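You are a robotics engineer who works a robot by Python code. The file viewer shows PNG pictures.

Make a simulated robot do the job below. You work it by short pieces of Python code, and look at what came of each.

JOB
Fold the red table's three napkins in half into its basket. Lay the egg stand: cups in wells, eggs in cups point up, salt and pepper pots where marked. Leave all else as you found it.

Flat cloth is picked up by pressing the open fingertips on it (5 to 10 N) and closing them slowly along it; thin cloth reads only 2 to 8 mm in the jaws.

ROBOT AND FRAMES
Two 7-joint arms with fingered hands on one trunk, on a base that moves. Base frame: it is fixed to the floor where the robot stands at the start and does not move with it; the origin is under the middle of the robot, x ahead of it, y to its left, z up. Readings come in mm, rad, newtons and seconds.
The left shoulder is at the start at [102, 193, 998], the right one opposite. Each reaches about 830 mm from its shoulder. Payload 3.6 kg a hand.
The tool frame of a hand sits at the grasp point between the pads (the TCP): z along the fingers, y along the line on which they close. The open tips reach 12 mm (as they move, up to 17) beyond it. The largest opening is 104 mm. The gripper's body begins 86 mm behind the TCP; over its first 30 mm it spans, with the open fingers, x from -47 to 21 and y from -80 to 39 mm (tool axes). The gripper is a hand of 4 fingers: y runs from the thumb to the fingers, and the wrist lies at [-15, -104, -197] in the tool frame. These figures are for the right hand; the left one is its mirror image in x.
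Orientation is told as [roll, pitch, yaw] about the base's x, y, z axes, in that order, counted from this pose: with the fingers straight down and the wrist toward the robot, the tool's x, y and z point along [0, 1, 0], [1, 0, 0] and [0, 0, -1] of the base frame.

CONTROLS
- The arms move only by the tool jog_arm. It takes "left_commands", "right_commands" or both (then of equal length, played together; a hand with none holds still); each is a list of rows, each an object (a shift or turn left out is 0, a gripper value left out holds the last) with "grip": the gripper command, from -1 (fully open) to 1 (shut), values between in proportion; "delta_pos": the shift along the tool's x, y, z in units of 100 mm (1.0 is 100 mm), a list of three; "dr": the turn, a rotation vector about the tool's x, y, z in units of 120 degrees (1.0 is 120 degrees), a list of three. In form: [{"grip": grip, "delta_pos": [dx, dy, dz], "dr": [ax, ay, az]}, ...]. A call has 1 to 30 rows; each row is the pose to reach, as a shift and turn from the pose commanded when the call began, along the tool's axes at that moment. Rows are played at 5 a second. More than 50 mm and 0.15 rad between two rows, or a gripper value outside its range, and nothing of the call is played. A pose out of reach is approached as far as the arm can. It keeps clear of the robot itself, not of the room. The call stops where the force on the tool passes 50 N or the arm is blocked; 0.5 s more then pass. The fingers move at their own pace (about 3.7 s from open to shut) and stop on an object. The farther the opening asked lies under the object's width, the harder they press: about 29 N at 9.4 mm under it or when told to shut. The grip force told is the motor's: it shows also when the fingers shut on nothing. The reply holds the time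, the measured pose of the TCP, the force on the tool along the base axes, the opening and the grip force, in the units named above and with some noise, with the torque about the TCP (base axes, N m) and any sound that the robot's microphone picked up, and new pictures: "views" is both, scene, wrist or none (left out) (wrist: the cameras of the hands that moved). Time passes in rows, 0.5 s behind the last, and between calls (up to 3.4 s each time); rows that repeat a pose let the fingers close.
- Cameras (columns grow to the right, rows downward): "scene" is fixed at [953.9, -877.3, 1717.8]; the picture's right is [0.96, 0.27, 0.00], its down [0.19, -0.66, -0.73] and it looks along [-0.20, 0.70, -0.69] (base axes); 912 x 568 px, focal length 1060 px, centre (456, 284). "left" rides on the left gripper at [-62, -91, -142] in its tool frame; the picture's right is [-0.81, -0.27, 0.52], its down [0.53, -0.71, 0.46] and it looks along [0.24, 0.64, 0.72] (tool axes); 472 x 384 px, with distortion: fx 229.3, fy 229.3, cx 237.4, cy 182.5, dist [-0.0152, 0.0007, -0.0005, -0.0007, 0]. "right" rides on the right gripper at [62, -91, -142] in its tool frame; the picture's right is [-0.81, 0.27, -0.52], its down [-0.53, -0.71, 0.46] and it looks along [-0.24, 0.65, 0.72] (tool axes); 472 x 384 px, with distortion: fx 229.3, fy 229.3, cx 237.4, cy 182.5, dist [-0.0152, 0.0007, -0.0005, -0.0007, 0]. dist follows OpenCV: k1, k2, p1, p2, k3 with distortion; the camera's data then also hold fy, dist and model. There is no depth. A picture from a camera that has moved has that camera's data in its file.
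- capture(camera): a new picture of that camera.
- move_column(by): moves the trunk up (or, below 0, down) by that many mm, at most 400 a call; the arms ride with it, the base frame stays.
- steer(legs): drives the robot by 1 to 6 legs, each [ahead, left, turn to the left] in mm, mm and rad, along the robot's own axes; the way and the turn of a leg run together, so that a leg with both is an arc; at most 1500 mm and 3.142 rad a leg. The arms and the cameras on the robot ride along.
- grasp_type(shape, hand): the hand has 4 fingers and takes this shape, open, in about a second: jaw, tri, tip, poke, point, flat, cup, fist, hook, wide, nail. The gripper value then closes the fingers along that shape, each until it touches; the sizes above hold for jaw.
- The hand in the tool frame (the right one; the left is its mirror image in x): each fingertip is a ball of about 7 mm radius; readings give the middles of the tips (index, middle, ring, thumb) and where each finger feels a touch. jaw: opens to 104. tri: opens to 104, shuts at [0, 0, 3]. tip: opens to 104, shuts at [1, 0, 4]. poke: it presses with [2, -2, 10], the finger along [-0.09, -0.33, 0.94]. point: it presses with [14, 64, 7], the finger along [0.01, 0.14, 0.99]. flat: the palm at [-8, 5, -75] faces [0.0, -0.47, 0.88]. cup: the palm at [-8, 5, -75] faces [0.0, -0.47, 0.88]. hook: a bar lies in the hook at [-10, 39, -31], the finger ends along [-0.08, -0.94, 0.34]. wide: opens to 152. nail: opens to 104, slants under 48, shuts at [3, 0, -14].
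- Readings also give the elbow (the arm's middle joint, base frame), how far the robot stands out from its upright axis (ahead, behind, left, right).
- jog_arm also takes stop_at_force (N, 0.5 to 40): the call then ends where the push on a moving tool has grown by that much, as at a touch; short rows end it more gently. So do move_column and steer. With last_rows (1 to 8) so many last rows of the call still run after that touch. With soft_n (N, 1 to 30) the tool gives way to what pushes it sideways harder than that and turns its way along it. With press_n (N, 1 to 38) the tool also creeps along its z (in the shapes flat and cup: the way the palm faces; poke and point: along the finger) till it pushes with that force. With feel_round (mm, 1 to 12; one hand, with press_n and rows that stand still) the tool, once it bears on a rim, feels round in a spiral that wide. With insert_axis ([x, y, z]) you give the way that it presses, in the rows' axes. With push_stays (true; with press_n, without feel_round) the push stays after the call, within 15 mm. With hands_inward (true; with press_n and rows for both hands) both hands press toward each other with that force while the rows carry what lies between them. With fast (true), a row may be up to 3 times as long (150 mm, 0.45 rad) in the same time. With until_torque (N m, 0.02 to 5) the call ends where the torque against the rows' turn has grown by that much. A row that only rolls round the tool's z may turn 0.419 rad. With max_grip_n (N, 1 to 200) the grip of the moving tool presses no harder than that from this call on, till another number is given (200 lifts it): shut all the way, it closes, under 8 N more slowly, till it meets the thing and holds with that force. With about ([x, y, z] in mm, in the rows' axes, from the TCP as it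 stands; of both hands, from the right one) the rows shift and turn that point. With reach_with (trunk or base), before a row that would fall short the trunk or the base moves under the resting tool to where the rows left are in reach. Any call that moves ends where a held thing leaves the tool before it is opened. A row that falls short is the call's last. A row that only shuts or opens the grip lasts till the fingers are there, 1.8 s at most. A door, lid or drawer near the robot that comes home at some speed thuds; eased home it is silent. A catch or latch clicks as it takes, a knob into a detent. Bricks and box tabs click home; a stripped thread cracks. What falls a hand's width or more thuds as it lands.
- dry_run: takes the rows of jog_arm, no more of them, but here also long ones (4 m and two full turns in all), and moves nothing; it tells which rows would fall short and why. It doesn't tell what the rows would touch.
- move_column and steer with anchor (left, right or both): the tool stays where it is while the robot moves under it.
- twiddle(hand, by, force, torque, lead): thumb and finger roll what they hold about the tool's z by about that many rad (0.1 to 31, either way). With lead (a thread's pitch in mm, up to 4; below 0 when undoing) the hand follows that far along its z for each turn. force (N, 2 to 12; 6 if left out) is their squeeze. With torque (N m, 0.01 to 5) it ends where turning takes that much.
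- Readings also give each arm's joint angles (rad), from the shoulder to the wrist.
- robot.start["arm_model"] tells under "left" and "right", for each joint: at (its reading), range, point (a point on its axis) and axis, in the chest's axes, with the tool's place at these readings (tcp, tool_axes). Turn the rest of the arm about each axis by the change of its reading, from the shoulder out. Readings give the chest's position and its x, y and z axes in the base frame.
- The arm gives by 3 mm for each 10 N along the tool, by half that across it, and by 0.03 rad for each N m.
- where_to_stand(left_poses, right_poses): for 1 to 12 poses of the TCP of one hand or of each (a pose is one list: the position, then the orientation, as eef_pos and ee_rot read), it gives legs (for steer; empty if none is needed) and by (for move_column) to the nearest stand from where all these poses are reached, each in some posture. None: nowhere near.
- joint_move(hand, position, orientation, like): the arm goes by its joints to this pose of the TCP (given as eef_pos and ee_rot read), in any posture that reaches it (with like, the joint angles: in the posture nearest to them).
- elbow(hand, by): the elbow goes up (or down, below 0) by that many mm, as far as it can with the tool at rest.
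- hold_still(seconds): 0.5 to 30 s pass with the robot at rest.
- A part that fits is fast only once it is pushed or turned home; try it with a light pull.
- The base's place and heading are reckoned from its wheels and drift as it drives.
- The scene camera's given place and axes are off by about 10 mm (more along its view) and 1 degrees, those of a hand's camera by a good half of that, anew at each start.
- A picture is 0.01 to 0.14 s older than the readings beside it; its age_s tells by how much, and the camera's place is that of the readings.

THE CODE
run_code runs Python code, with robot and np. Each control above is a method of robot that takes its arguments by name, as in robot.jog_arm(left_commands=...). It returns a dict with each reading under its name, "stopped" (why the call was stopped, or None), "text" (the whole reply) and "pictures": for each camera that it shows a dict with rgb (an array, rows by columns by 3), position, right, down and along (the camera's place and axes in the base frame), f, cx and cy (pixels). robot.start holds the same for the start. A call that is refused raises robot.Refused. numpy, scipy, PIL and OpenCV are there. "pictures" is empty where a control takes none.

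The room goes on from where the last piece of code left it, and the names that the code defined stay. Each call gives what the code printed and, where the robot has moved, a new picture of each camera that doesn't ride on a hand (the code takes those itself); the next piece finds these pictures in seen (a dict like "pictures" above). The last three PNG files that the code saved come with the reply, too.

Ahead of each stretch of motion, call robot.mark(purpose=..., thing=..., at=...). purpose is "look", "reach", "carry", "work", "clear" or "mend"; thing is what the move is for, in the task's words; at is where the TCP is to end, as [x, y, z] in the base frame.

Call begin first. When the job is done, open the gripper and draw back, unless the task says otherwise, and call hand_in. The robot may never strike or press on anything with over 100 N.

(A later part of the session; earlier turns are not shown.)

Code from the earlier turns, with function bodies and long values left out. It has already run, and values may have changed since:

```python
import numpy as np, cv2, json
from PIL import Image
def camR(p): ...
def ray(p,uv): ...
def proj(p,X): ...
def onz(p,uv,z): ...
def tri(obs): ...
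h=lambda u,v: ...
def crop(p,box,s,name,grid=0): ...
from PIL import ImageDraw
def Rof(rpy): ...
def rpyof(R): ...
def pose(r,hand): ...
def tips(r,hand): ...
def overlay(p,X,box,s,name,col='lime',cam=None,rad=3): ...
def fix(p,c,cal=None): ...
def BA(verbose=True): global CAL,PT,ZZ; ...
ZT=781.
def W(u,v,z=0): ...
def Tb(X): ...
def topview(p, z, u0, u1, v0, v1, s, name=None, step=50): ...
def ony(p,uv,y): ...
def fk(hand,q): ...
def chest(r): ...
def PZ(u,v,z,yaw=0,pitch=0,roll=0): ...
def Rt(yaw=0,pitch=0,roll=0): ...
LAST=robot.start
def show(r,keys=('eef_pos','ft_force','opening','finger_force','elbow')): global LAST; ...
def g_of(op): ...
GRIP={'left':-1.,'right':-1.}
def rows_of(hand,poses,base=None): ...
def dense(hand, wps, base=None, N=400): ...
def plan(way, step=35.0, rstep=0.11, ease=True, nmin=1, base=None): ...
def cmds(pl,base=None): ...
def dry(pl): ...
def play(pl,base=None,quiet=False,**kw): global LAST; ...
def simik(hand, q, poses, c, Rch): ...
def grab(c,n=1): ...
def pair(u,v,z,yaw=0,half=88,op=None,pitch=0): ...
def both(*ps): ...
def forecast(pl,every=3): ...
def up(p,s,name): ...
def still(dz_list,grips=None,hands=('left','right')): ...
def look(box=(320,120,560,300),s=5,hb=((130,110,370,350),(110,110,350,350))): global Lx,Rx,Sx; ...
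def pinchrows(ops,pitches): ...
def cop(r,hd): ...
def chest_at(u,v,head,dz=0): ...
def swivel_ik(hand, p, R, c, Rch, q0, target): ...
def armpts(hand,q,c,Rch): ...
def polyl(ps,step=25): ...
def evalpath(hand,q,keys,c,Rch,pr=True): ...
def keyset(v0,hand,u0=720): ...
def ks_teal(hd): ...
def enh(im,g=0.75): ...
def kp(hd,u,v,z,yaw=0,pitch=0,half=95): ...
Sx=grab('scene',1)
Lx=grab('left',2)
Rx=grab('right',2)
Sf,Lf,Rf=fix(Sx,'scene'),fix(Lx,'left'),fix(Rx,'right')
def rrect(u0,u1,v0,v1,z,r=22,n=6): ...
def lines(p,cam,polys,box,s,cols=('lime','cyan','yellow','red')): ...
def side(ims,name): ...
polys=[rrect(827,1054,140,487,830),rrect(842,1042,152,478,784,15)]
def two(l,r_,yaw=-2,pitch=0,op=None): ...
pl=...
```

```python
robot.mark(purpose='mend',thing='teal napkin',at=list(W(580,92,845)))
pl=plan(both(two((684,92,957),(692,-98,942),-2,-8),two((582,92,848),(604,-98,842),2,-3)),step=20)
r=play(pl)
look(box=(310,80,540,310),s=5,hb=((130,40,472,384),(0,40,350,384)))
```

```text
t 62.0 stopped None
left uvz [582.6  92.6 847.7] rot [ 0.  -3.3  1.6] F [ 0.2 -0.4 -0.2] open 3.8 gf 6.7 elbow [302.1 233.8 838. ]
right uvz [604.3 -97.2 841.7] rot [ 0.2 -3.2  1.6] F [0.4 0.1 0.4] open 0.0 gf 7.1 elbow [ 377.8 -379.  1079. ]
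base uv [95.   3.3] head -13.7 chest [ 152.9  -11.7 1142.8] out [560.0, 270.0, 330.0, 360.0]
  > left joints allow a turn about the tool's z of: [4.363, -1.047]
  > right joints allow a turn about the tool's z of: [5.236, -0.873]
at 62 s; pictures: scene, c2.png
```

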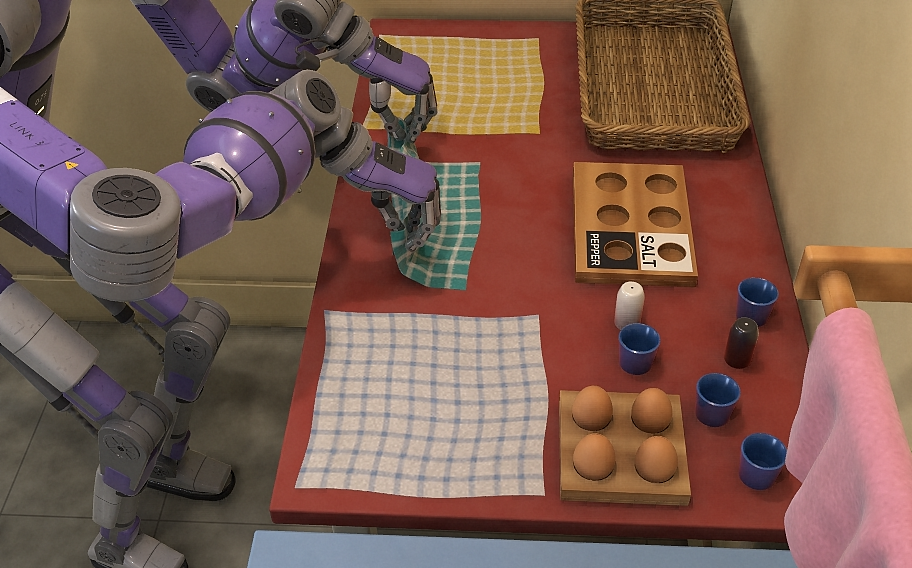

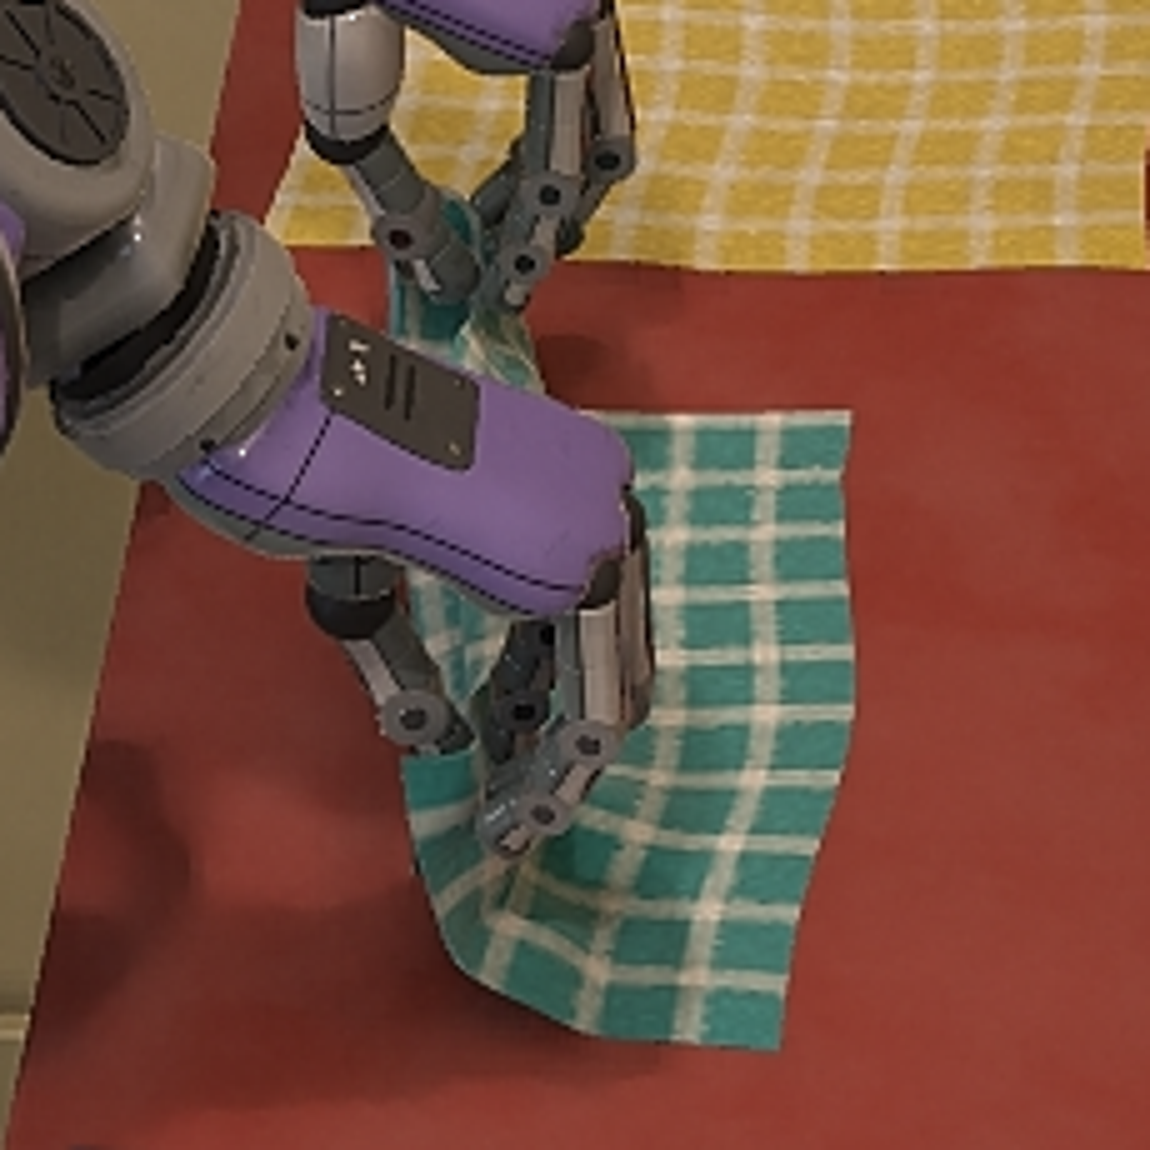

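```python
up(Lx,2,'c1.png');up(Rx,2,'c2.png'); topview(fix(Sx,'scene'),ZT+1,480,780,-170,170,3,'c3.png',step=20)
```

```text
at 62 s; pictures: c1.png, c2.png, c3.png
```

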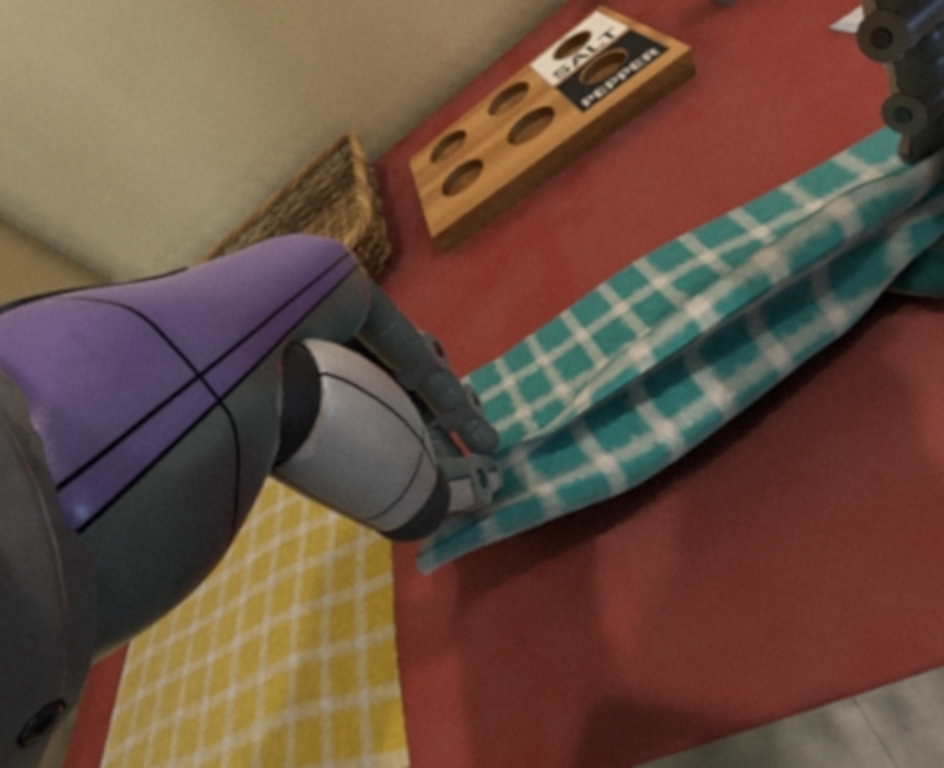

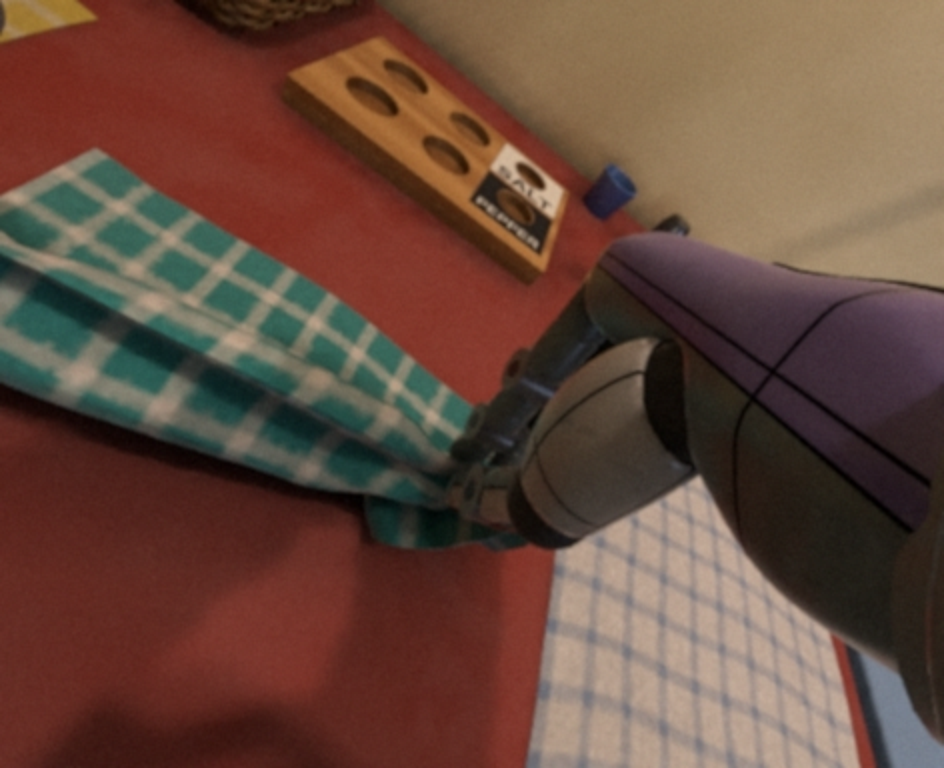

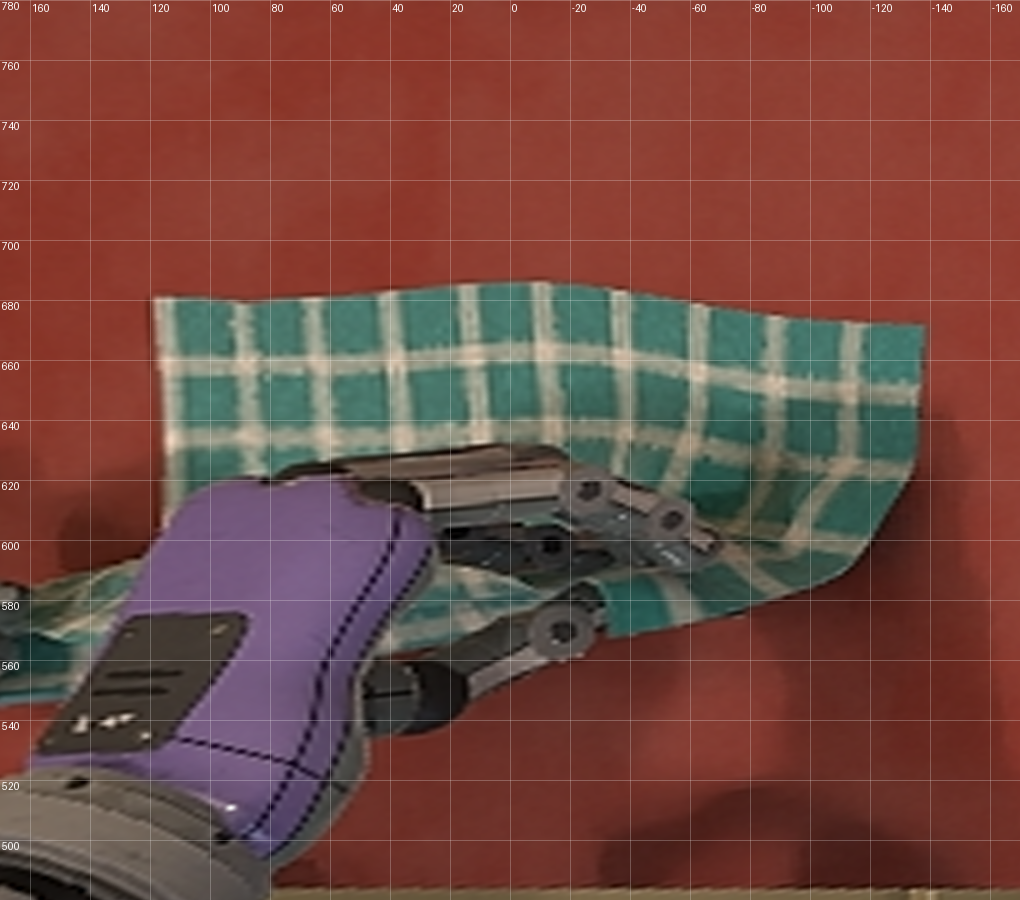

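```python
pl=plan(both(two((562,92,806),(582,-98,806),2,0)),step=16)
for hd in pl:
    p,R,_=pl[hd][-1]; a=Tb(p); g=g_of(34); tu={'left':640,'right':634}[hd]; tv={'left':86,'right':-100}[hd]
    pl[hd]+=[(p,R,g)]*4+[(W(a[0],a[1],812),R,g),(W(a[0]+2,a[1],824),R,g)]
    for s,z in zip((.15,.4,.7,.92,1,1),(834,838,834,824,814,808)): pl[hd].append((W(a[0]+(tu-a[0])*s,a[1]+(tv-a[1])*s,z),Rt(0,0.3),g))
r=play(pl)
look(box=(310,110,540,310),s=5,hb=((130,40,472,384),(0,40,350,384))); Image.open('c1.png').save('c3.png')
```

```text
t 66.9 stopped None
left uvz [640.4  87.1 807.8] rot [-0.   0.4  0.3] F [ 0.3  0.1 -0.1] open 33.8 gf 0.0 elbow [329.2 222.1 845. ]
right uvz [634.3 -99.9 808.2] rot [0.2 0.3 0.3] F [-0.1 -0.2  0.7] open 33.5 gf 0.0 elbow [ 387.3 -360.7 1065. ]
base uv [95.   3.3] head -13.7 chest [ 152.9  -11.7 1142.8] out [610.0, 270.0, 330.0, 340.0]
  > left joints allow a turn about the tool's z of: [4.014, -0.873]
  > right joints allow a turn about the tool's z of: [2.094, -0.698]
at 67 s; pictures: scene, c2.png
```

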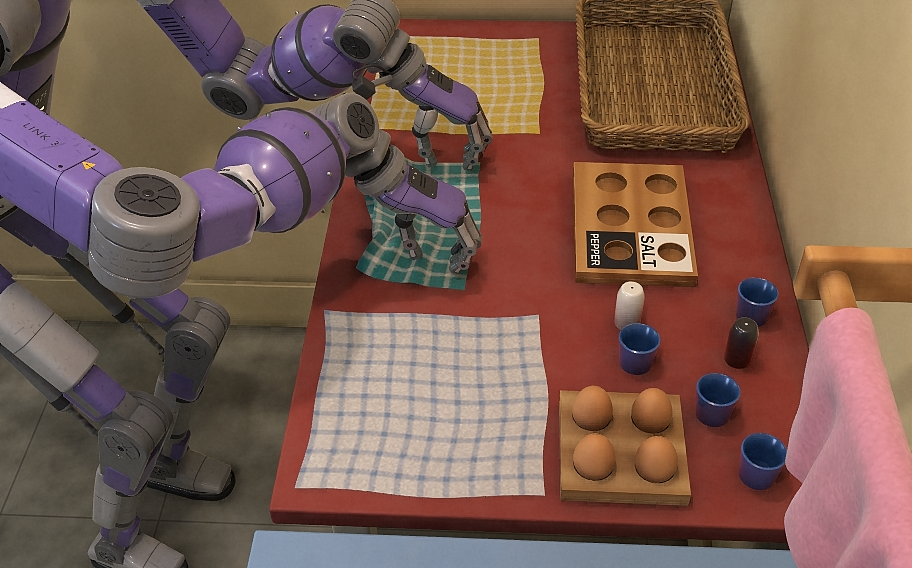

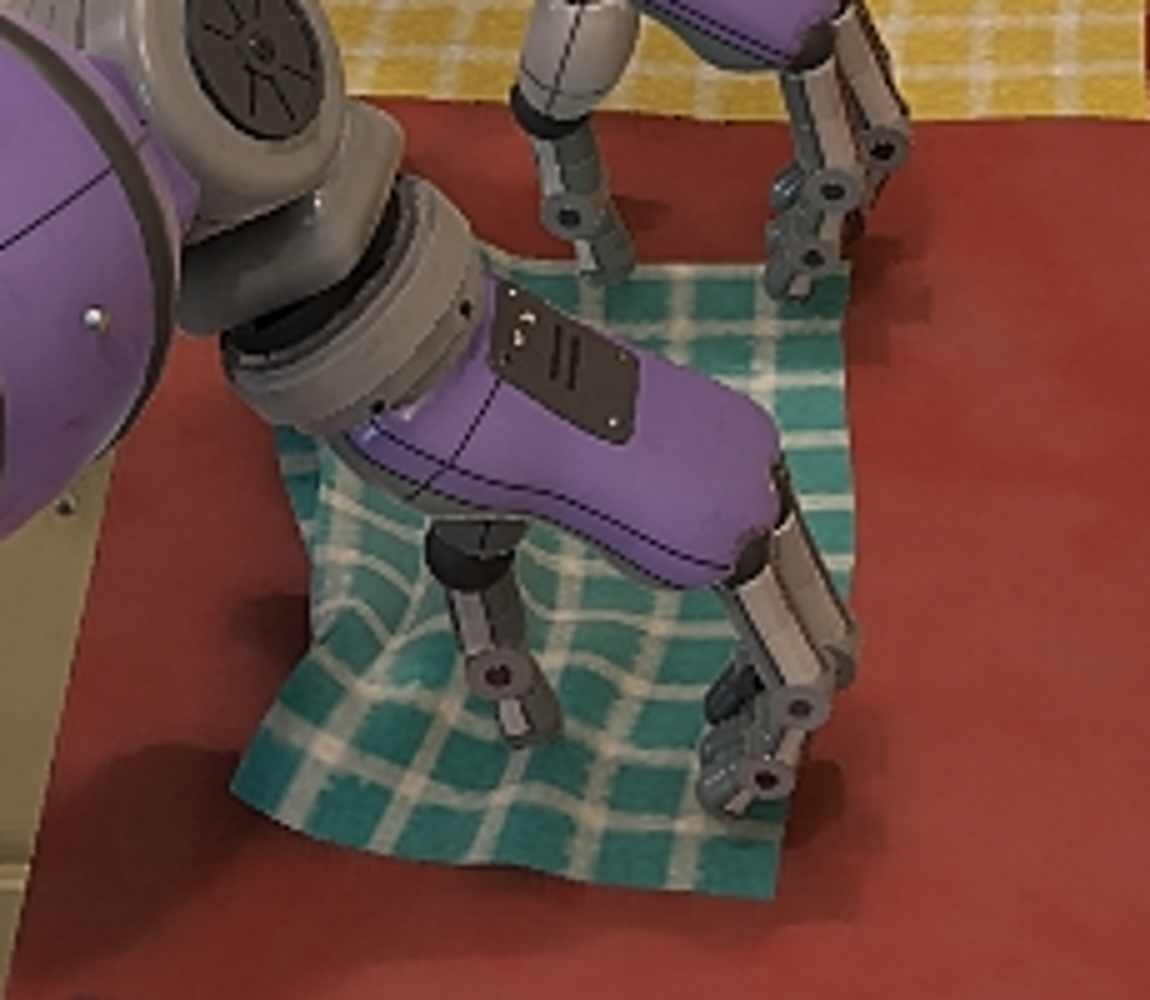

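```python
robot.mark(purpose='mend',thing='teal napkin',at=list(W(750,88,793)))
pl={}
for hd,du in (('left',108),('right',114)):
    a=Tb(pose(LAST,hd)[0]); R=Rt(0,5); rows=[(W(a[0],a[1],803),Rt(0,3),None),(W(a[0],a[1],799),R,None)]+[(W(a[0],a[1],798),R,None)]*3
    for s in np.linspace(0,1,13)[1:]:
        s=.5*s+.5*s*s*(3-2*s); rows.append((W(a[0]+du*s,a[1]+(2 if hd=='left' else -2)*s,798),R,None))
    pl[hd]=rows
r=play(pl,press_n=5); print(cop(r,'left'),cop(r,'right'))
look(box=(330,110,600,310),s=5,hb=((130,40,472,384),(0,40,350,384))); topview(fix(Sx,'scene'),ZT+1,500,820,-170,170,3,'c3.png',step=20)
```

```text
t 70.9 stopped None
left uvz [746.1  87.5 794.4] rot [-0.3  4.8 -0.2] F [-3.8  0.1  6.2] open 34.6 gf 0.1 elbow [409.2 195.6 888.1]
right uvz [ 746.1 -101.5  794.1] rot [-0.3  4.9 -0.2] F [-4.3 -0.6  7.8] open 33.8 gf 0.0 elbow [ 422.9 -268.5 1061. ]
base uv [95.   3.3] head -13.7 chest [ 151.2  -11.7 1142.9] out [720.0, 270.0, 320.0, 260.0]
  > left joints allow a turn about the tool's z of: [1.745, -1.047]
  > right joints allow a turn about the tool's z of: [0.873, -0.349]
23.1 15.9
at 71 s; pictures: scene, c2.png, c3.png
```

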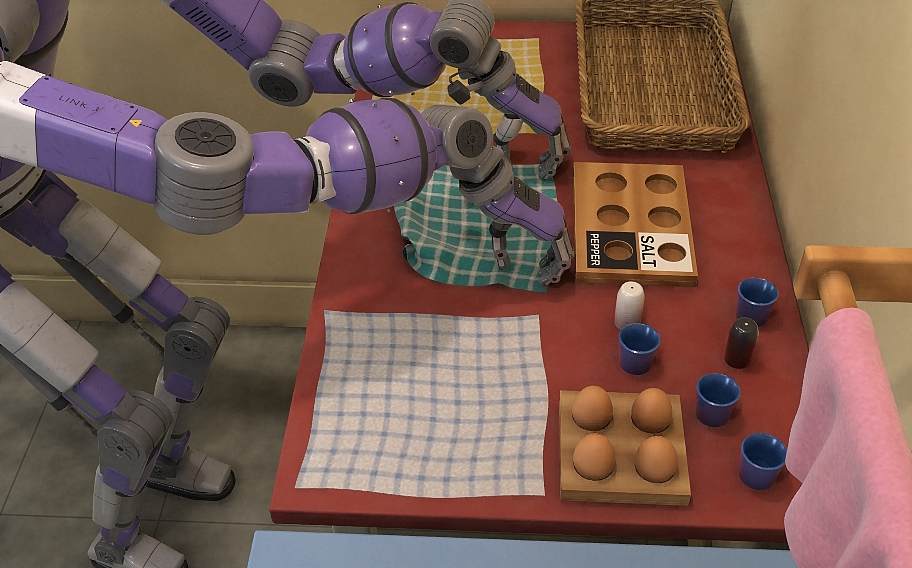

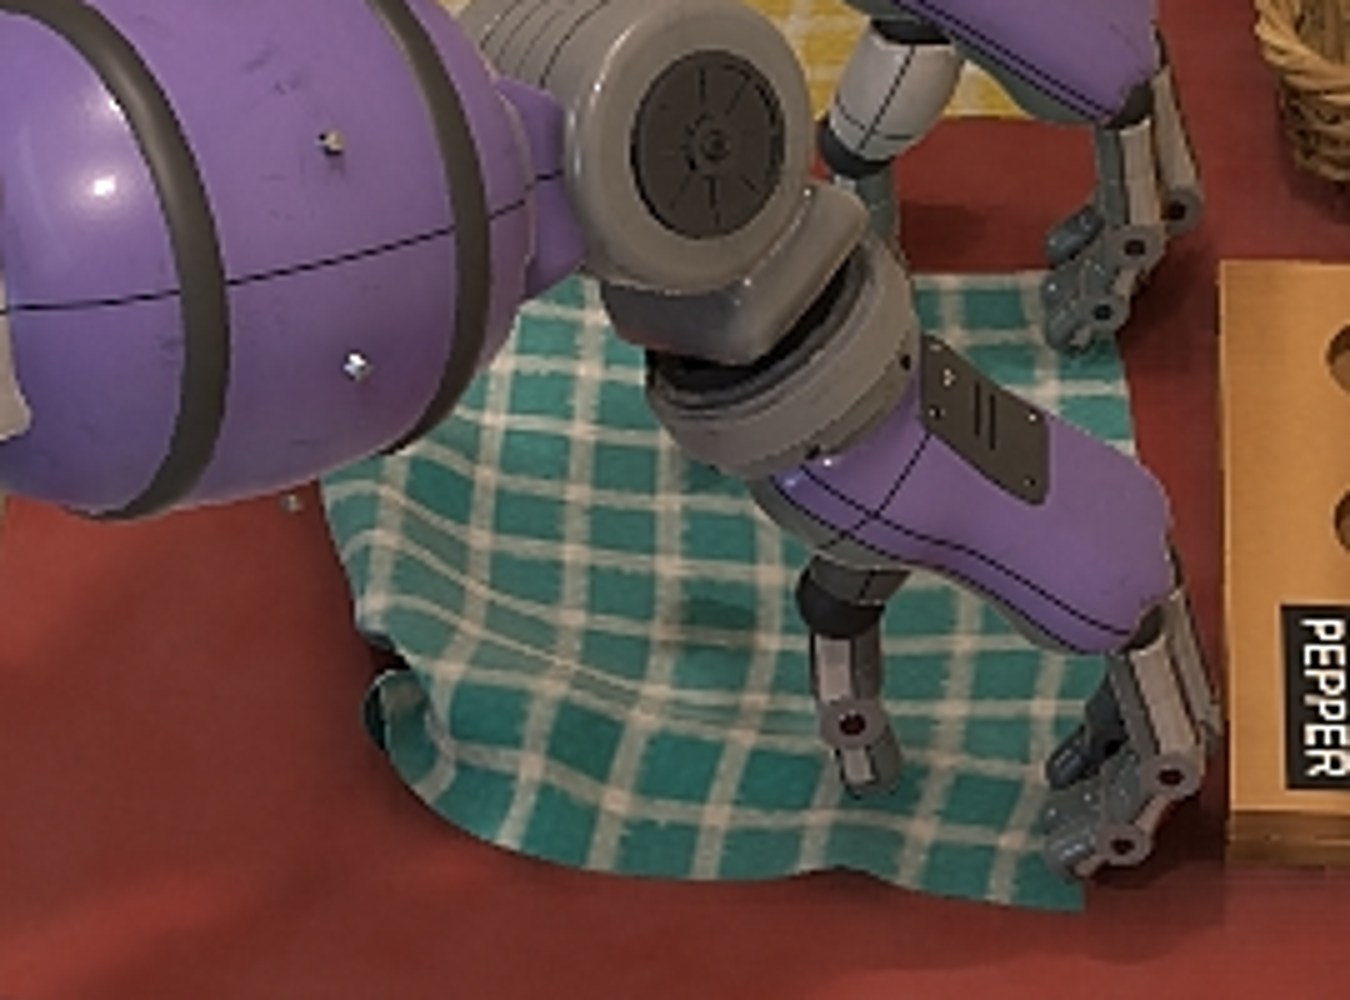

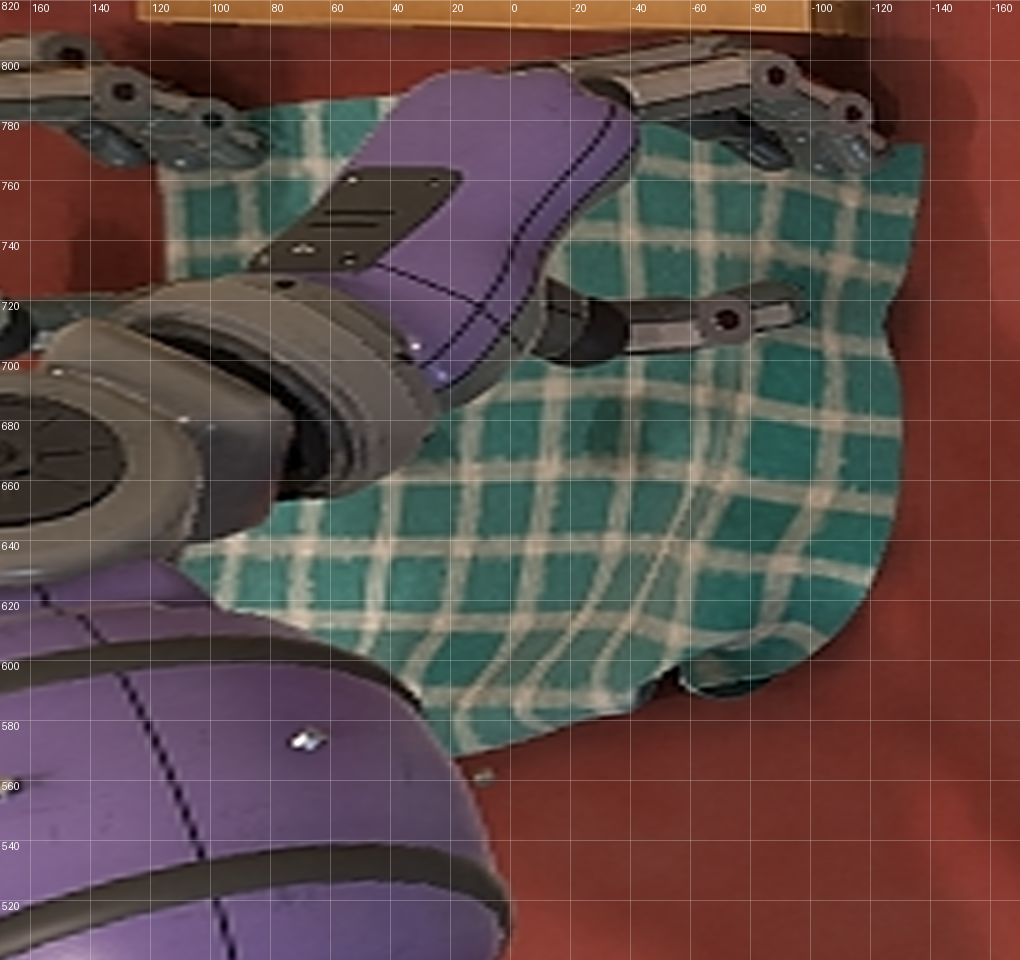

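```python
robot.mark(purpose='work',thing='teal napkin',at=list(W(636,88,796)))
tg={'left':(664,86),'right':(657,-98)}
pl={}
for hd,(u,v) in tg.items():
    a=Tb(pose(LAST,hd)[0]); R=Rt(-2,5); g=g_of(90); rows=[(W(a[0],a[1],803),Rt(0,5),None)]
    zs=[813,819,822,823,823,823,822,820,817,813,809]
    for i,z in enumerate(zs):
        s=min(1,(i+.5)/9.5); s=s*s*(3-2*s); rows.append((W(a[0]+(u-a[0])*s,a[1]+(v-a[1])*s,z),R,g))
    pl[hd]=rows
r=play(pl)
def pushrows(hd,du,z=800,n=7,pre=4):
    p,R=pose(LAST,hd); a=Tb(p); y=Tb(R[:,1]); y[2]=0; y/=np.linalg.norm(y)
    rows=[(W(a[0],a[1],(a[2]+z)/2),R,None)]+[(W(a[0],a[1],z),R,None)]*pre
    return rows+[(W(a[0]+y[0]*du*s,a[1]+y[1]*du*s,z),R,None) for s in np.linspace(0,1,n+1)[1:]]
if not r['stopped']:
    r=play({hd:pushrows(hd,-28) for hd in tg},press_n=6); print(cop(r,'left'),cop(r,'right'))
look(box=(330,110,600,310),s=5,hb=((130,40,472,384),(0,40,350,384))); Image.open('c1.png').save('c1.png'); topview(fix(Sx,'scene'),ZT+1,500,820,-170,170,3,'c3.png',step=20)
side([crop(Lx,(170,40,472,384),3,None),crop(Rx,(0,40,310,384),3,None)],'c1.png')
```

```text
t 73.7 stopped None
left uvz [665.5  86.5 805. ] rot [ 0.4  5.2 -2. ] F [ 0.2 -0.   0.2] open 90.5 gf 0.1 elbow [360.  213.6 858. ]
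right uvz [658.7 -99.4 805.7] rot [ 0.2  5.1 -1.7] F [-0.  -0.2  0.8] open 91.8 gf 0.1 elbow [ 400.  -338.1 1070. ]
base uv [95.   3.3] head -13.7 chest [ 153.   -11.8 1142.8] out [650.0, 270.0, 330.0, 320.0]
  > left joints allow a turn about the tool's z of: [3.491, -0.873]
  > right joints allow a turn about the tool's z of: [1.571, -0.698]
t 76.6 stopped None
left uvz [638.5  87.6 795.7] rot [ 0.4  4.3 -2. ] F [3.6 0.2 4.9] open 89.6 gf 0.1 elbow [333.  221.2 847. ]
right uvz [632.  -98.2 795.8] rot [ 0.1  4.3 -1.6] F [ 3.3 -0.2  5.7] open 89.4 gf 3.9 elbow [ 391.8 -350.5 1063. ]
base uv [95.   3.3] head -13.7 chest [ 152.8  -11.7 1142.8] out [630.0, 270.0, 330.0, 340.0]
  > left joints allow a turn about the tool's z of: [3.84, -0.873]
  > right joints allow a turn about the tool's z of: [1.745, -0.698]
49.7 34.1
at 77 s; pictures: scene, c2.png, c3.png, c1.png
```

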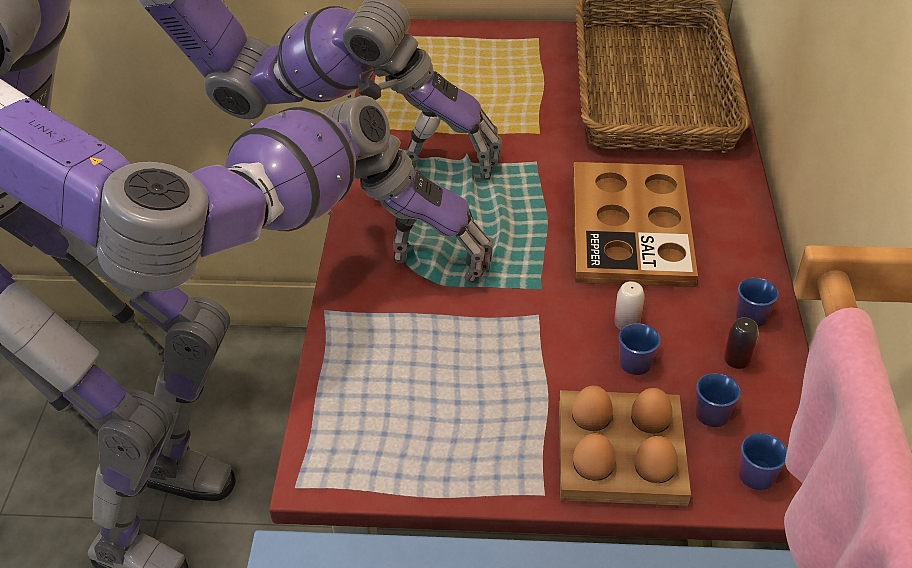

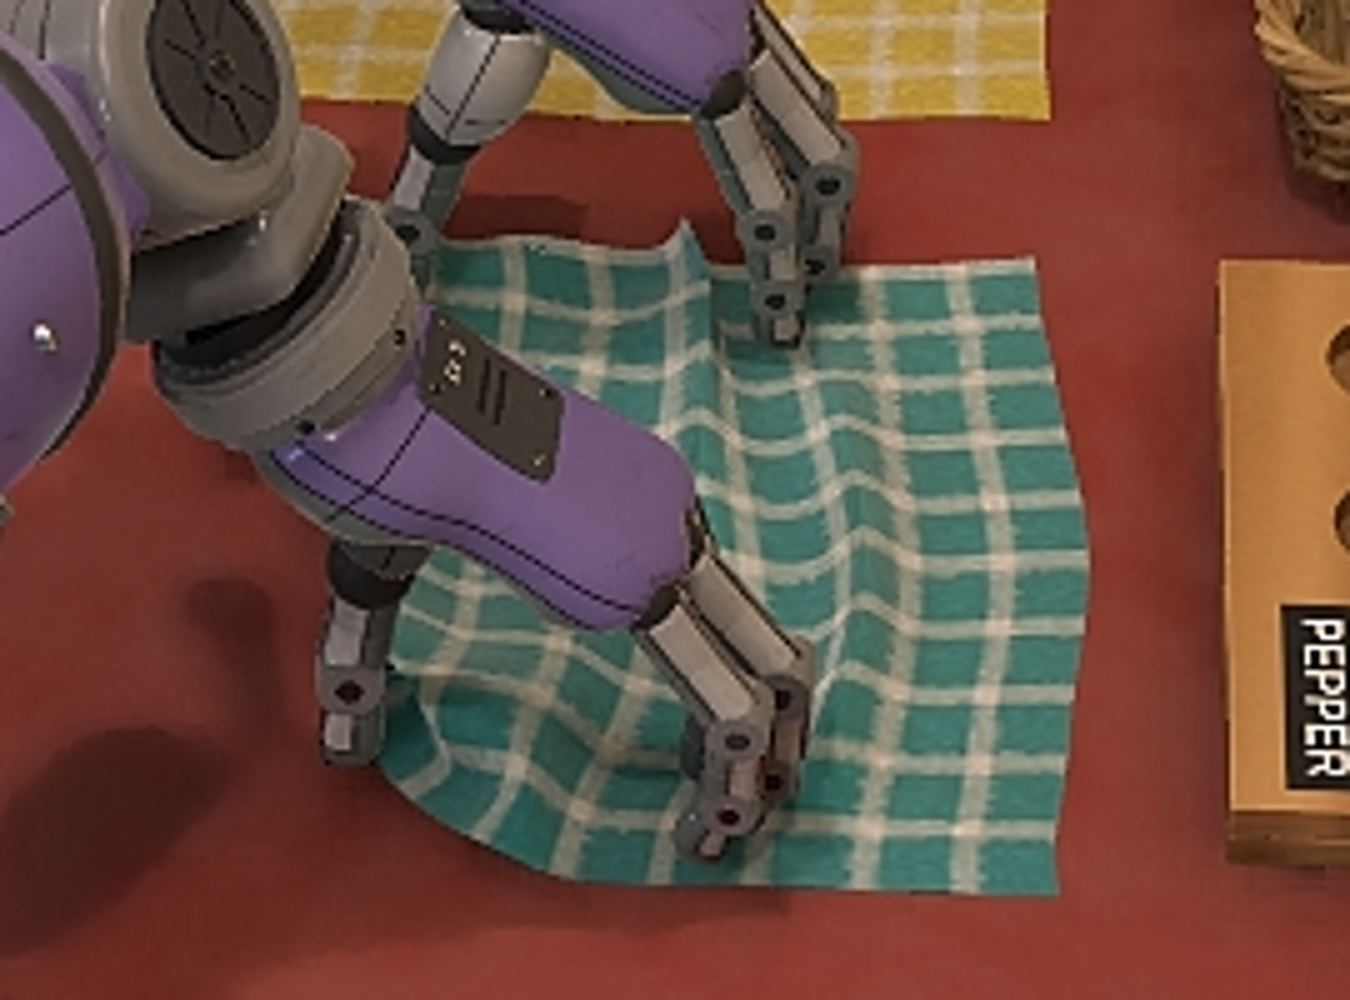

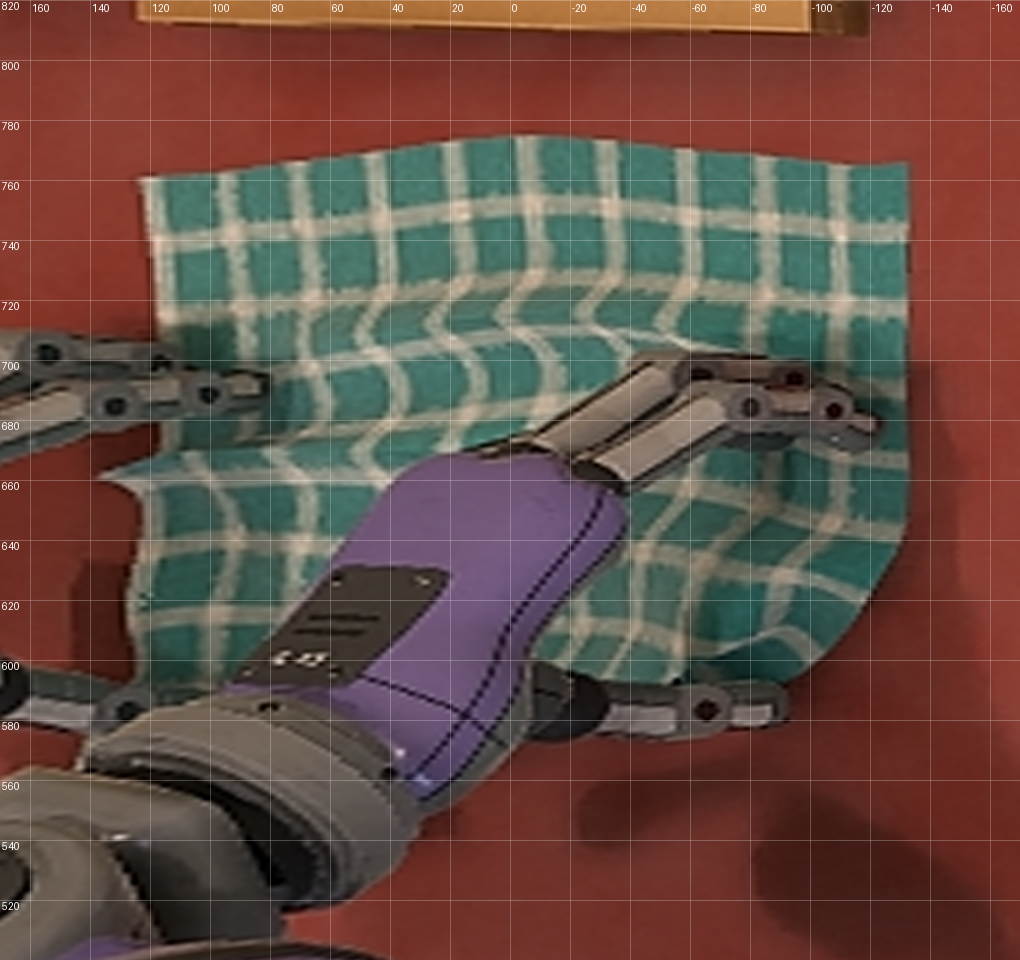

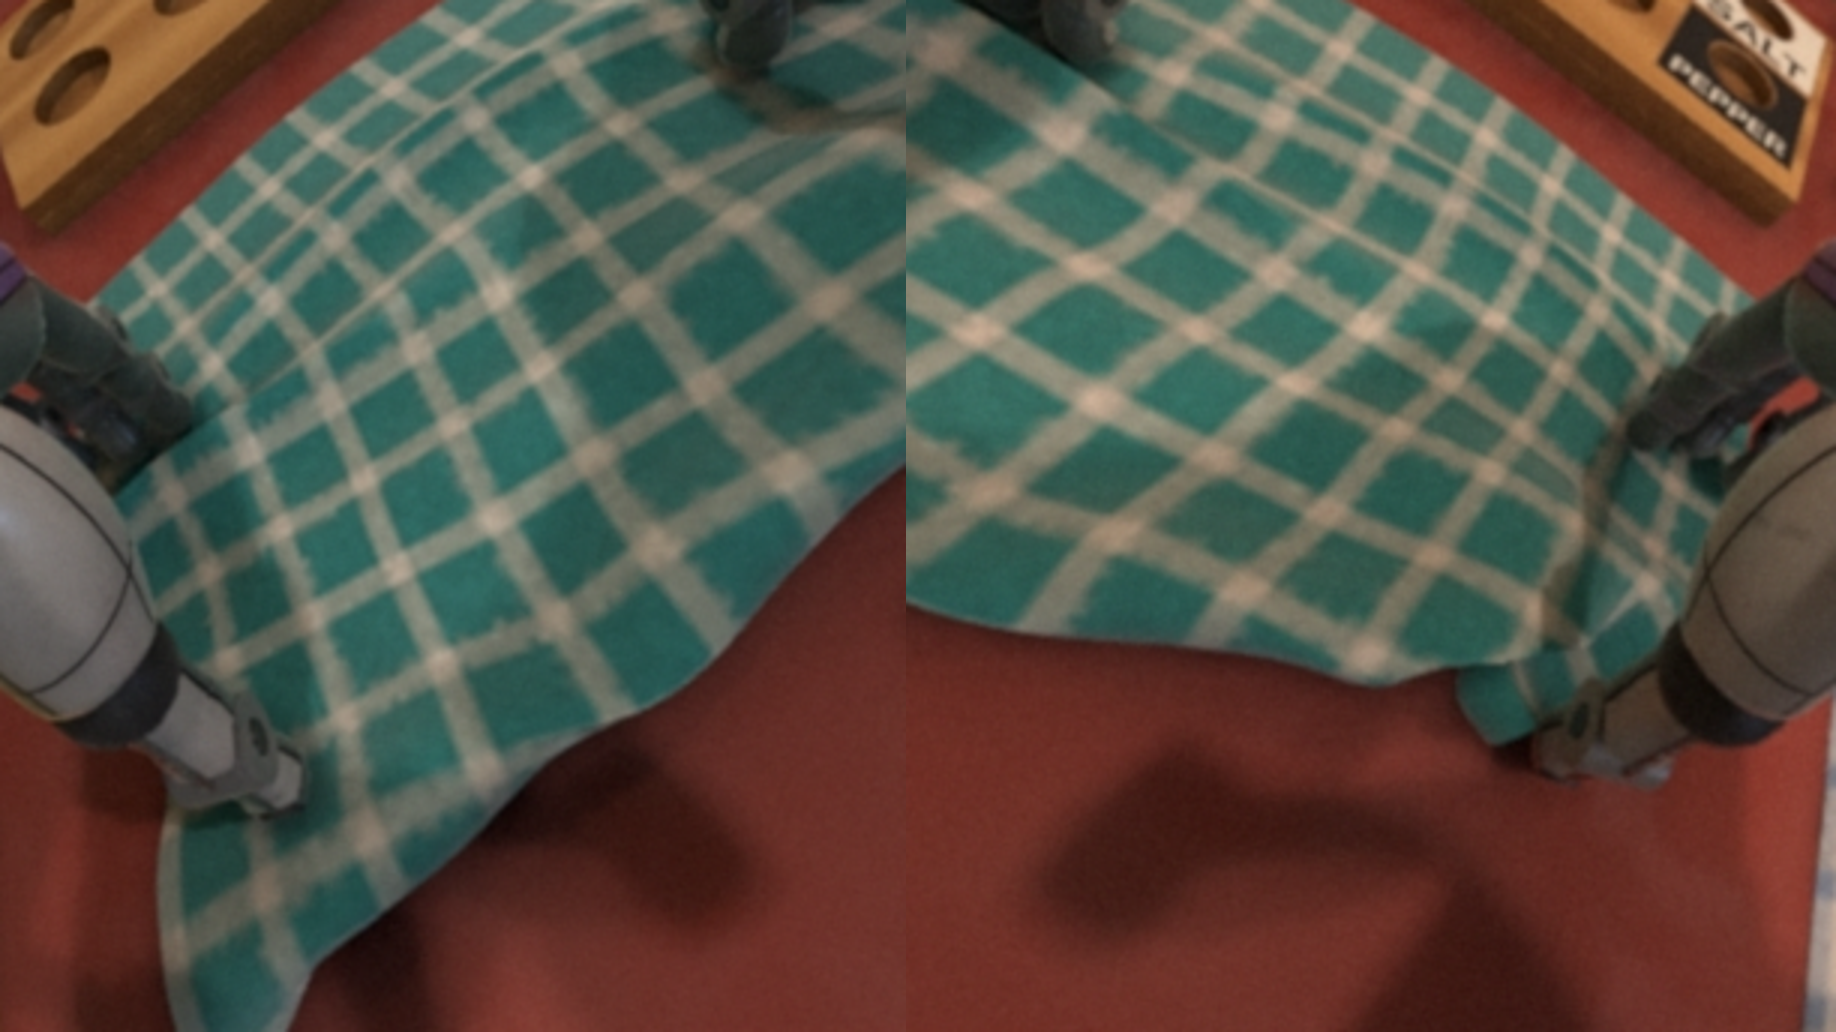

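```python
robot.mark(purpose='mend',thing='teal napkin',at=list(W(665,86,792)))
n=6
rl=[dict(delta_pos=list(map(float,pose(LAST,'left')[1].T@W(25*s,-.9*s,0)/100))) for s in np.linspace(0,1,n+1)[1:]]
r=robot.jog_arm(left_commands=rl,press_n=5); show(r)
tg={'left':(664.5,86,56),'right':(652,-96,46)}
if not r['stopped']:
    pl={}
    for hd,(u,v,op) in tg.items():
        a=Tb(pose(LAST,hd)[0]); g=g_of(op); rows=[(W(a[0],a[1],806),Rt(-2,4),GRIP[hd])]
        zs=[815,819,820,820,820,818,815,811,807]
        for i,z in enumerate(zs):
            s=min(1,(i+1)/7); rows.append((W(a[0]+(u-a[0])*s,a[1]+(v-a[1])*s,z),Rt(-2,4-4.5*s),g))
        pl[hd]=rows
    r=play(pl)
look(box=(330,110,600,310),s=5); topview(fix(Sx,'scene'),ZT+1,500,820,-170,170,3,'c3.png',step=20)
side([topview(fix(Lx,'left'),ZT+2,570,760,-20,170,4,None,step=20),topview(fix(Rx,'right'),ZT+2,570,760,-170,20,4,None,step=20)],'c1.png')
```

```text
t 77.8 stopped stopped in row 3 (right hand): the held thing left the tool; the commanded pose is now the measured one
left uvz [643.3  87.5 796.4] rot [ 0.5  4.1 -1.9] F [-0.8 -0.1  1.2] open 88.8 gf 0.0 elbow [336.7 219.3 848. ]
right uvz [631.3 -98.7 796.2] rot [-0.1  4.1 -1.6] F [ 1.4 -0.1  2. ] open 91.0 gf 0.1 elbow [ 391.8 -350.5 1064. ]
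base uv [94.9  3.4] head -13.7 chest [ 152.5  -11.7 1142.8] out [620.0, 270.0, 330.0, 340.0]
  > left joints allow a turn about the tool's z of: [3.665, -0.873]
  > stopped in row 3 (right hand): the held thing left the tool; the commanded pose is now the measured one
at 78 s; pictures: scene, c2.png, c3.png, c1.png
```

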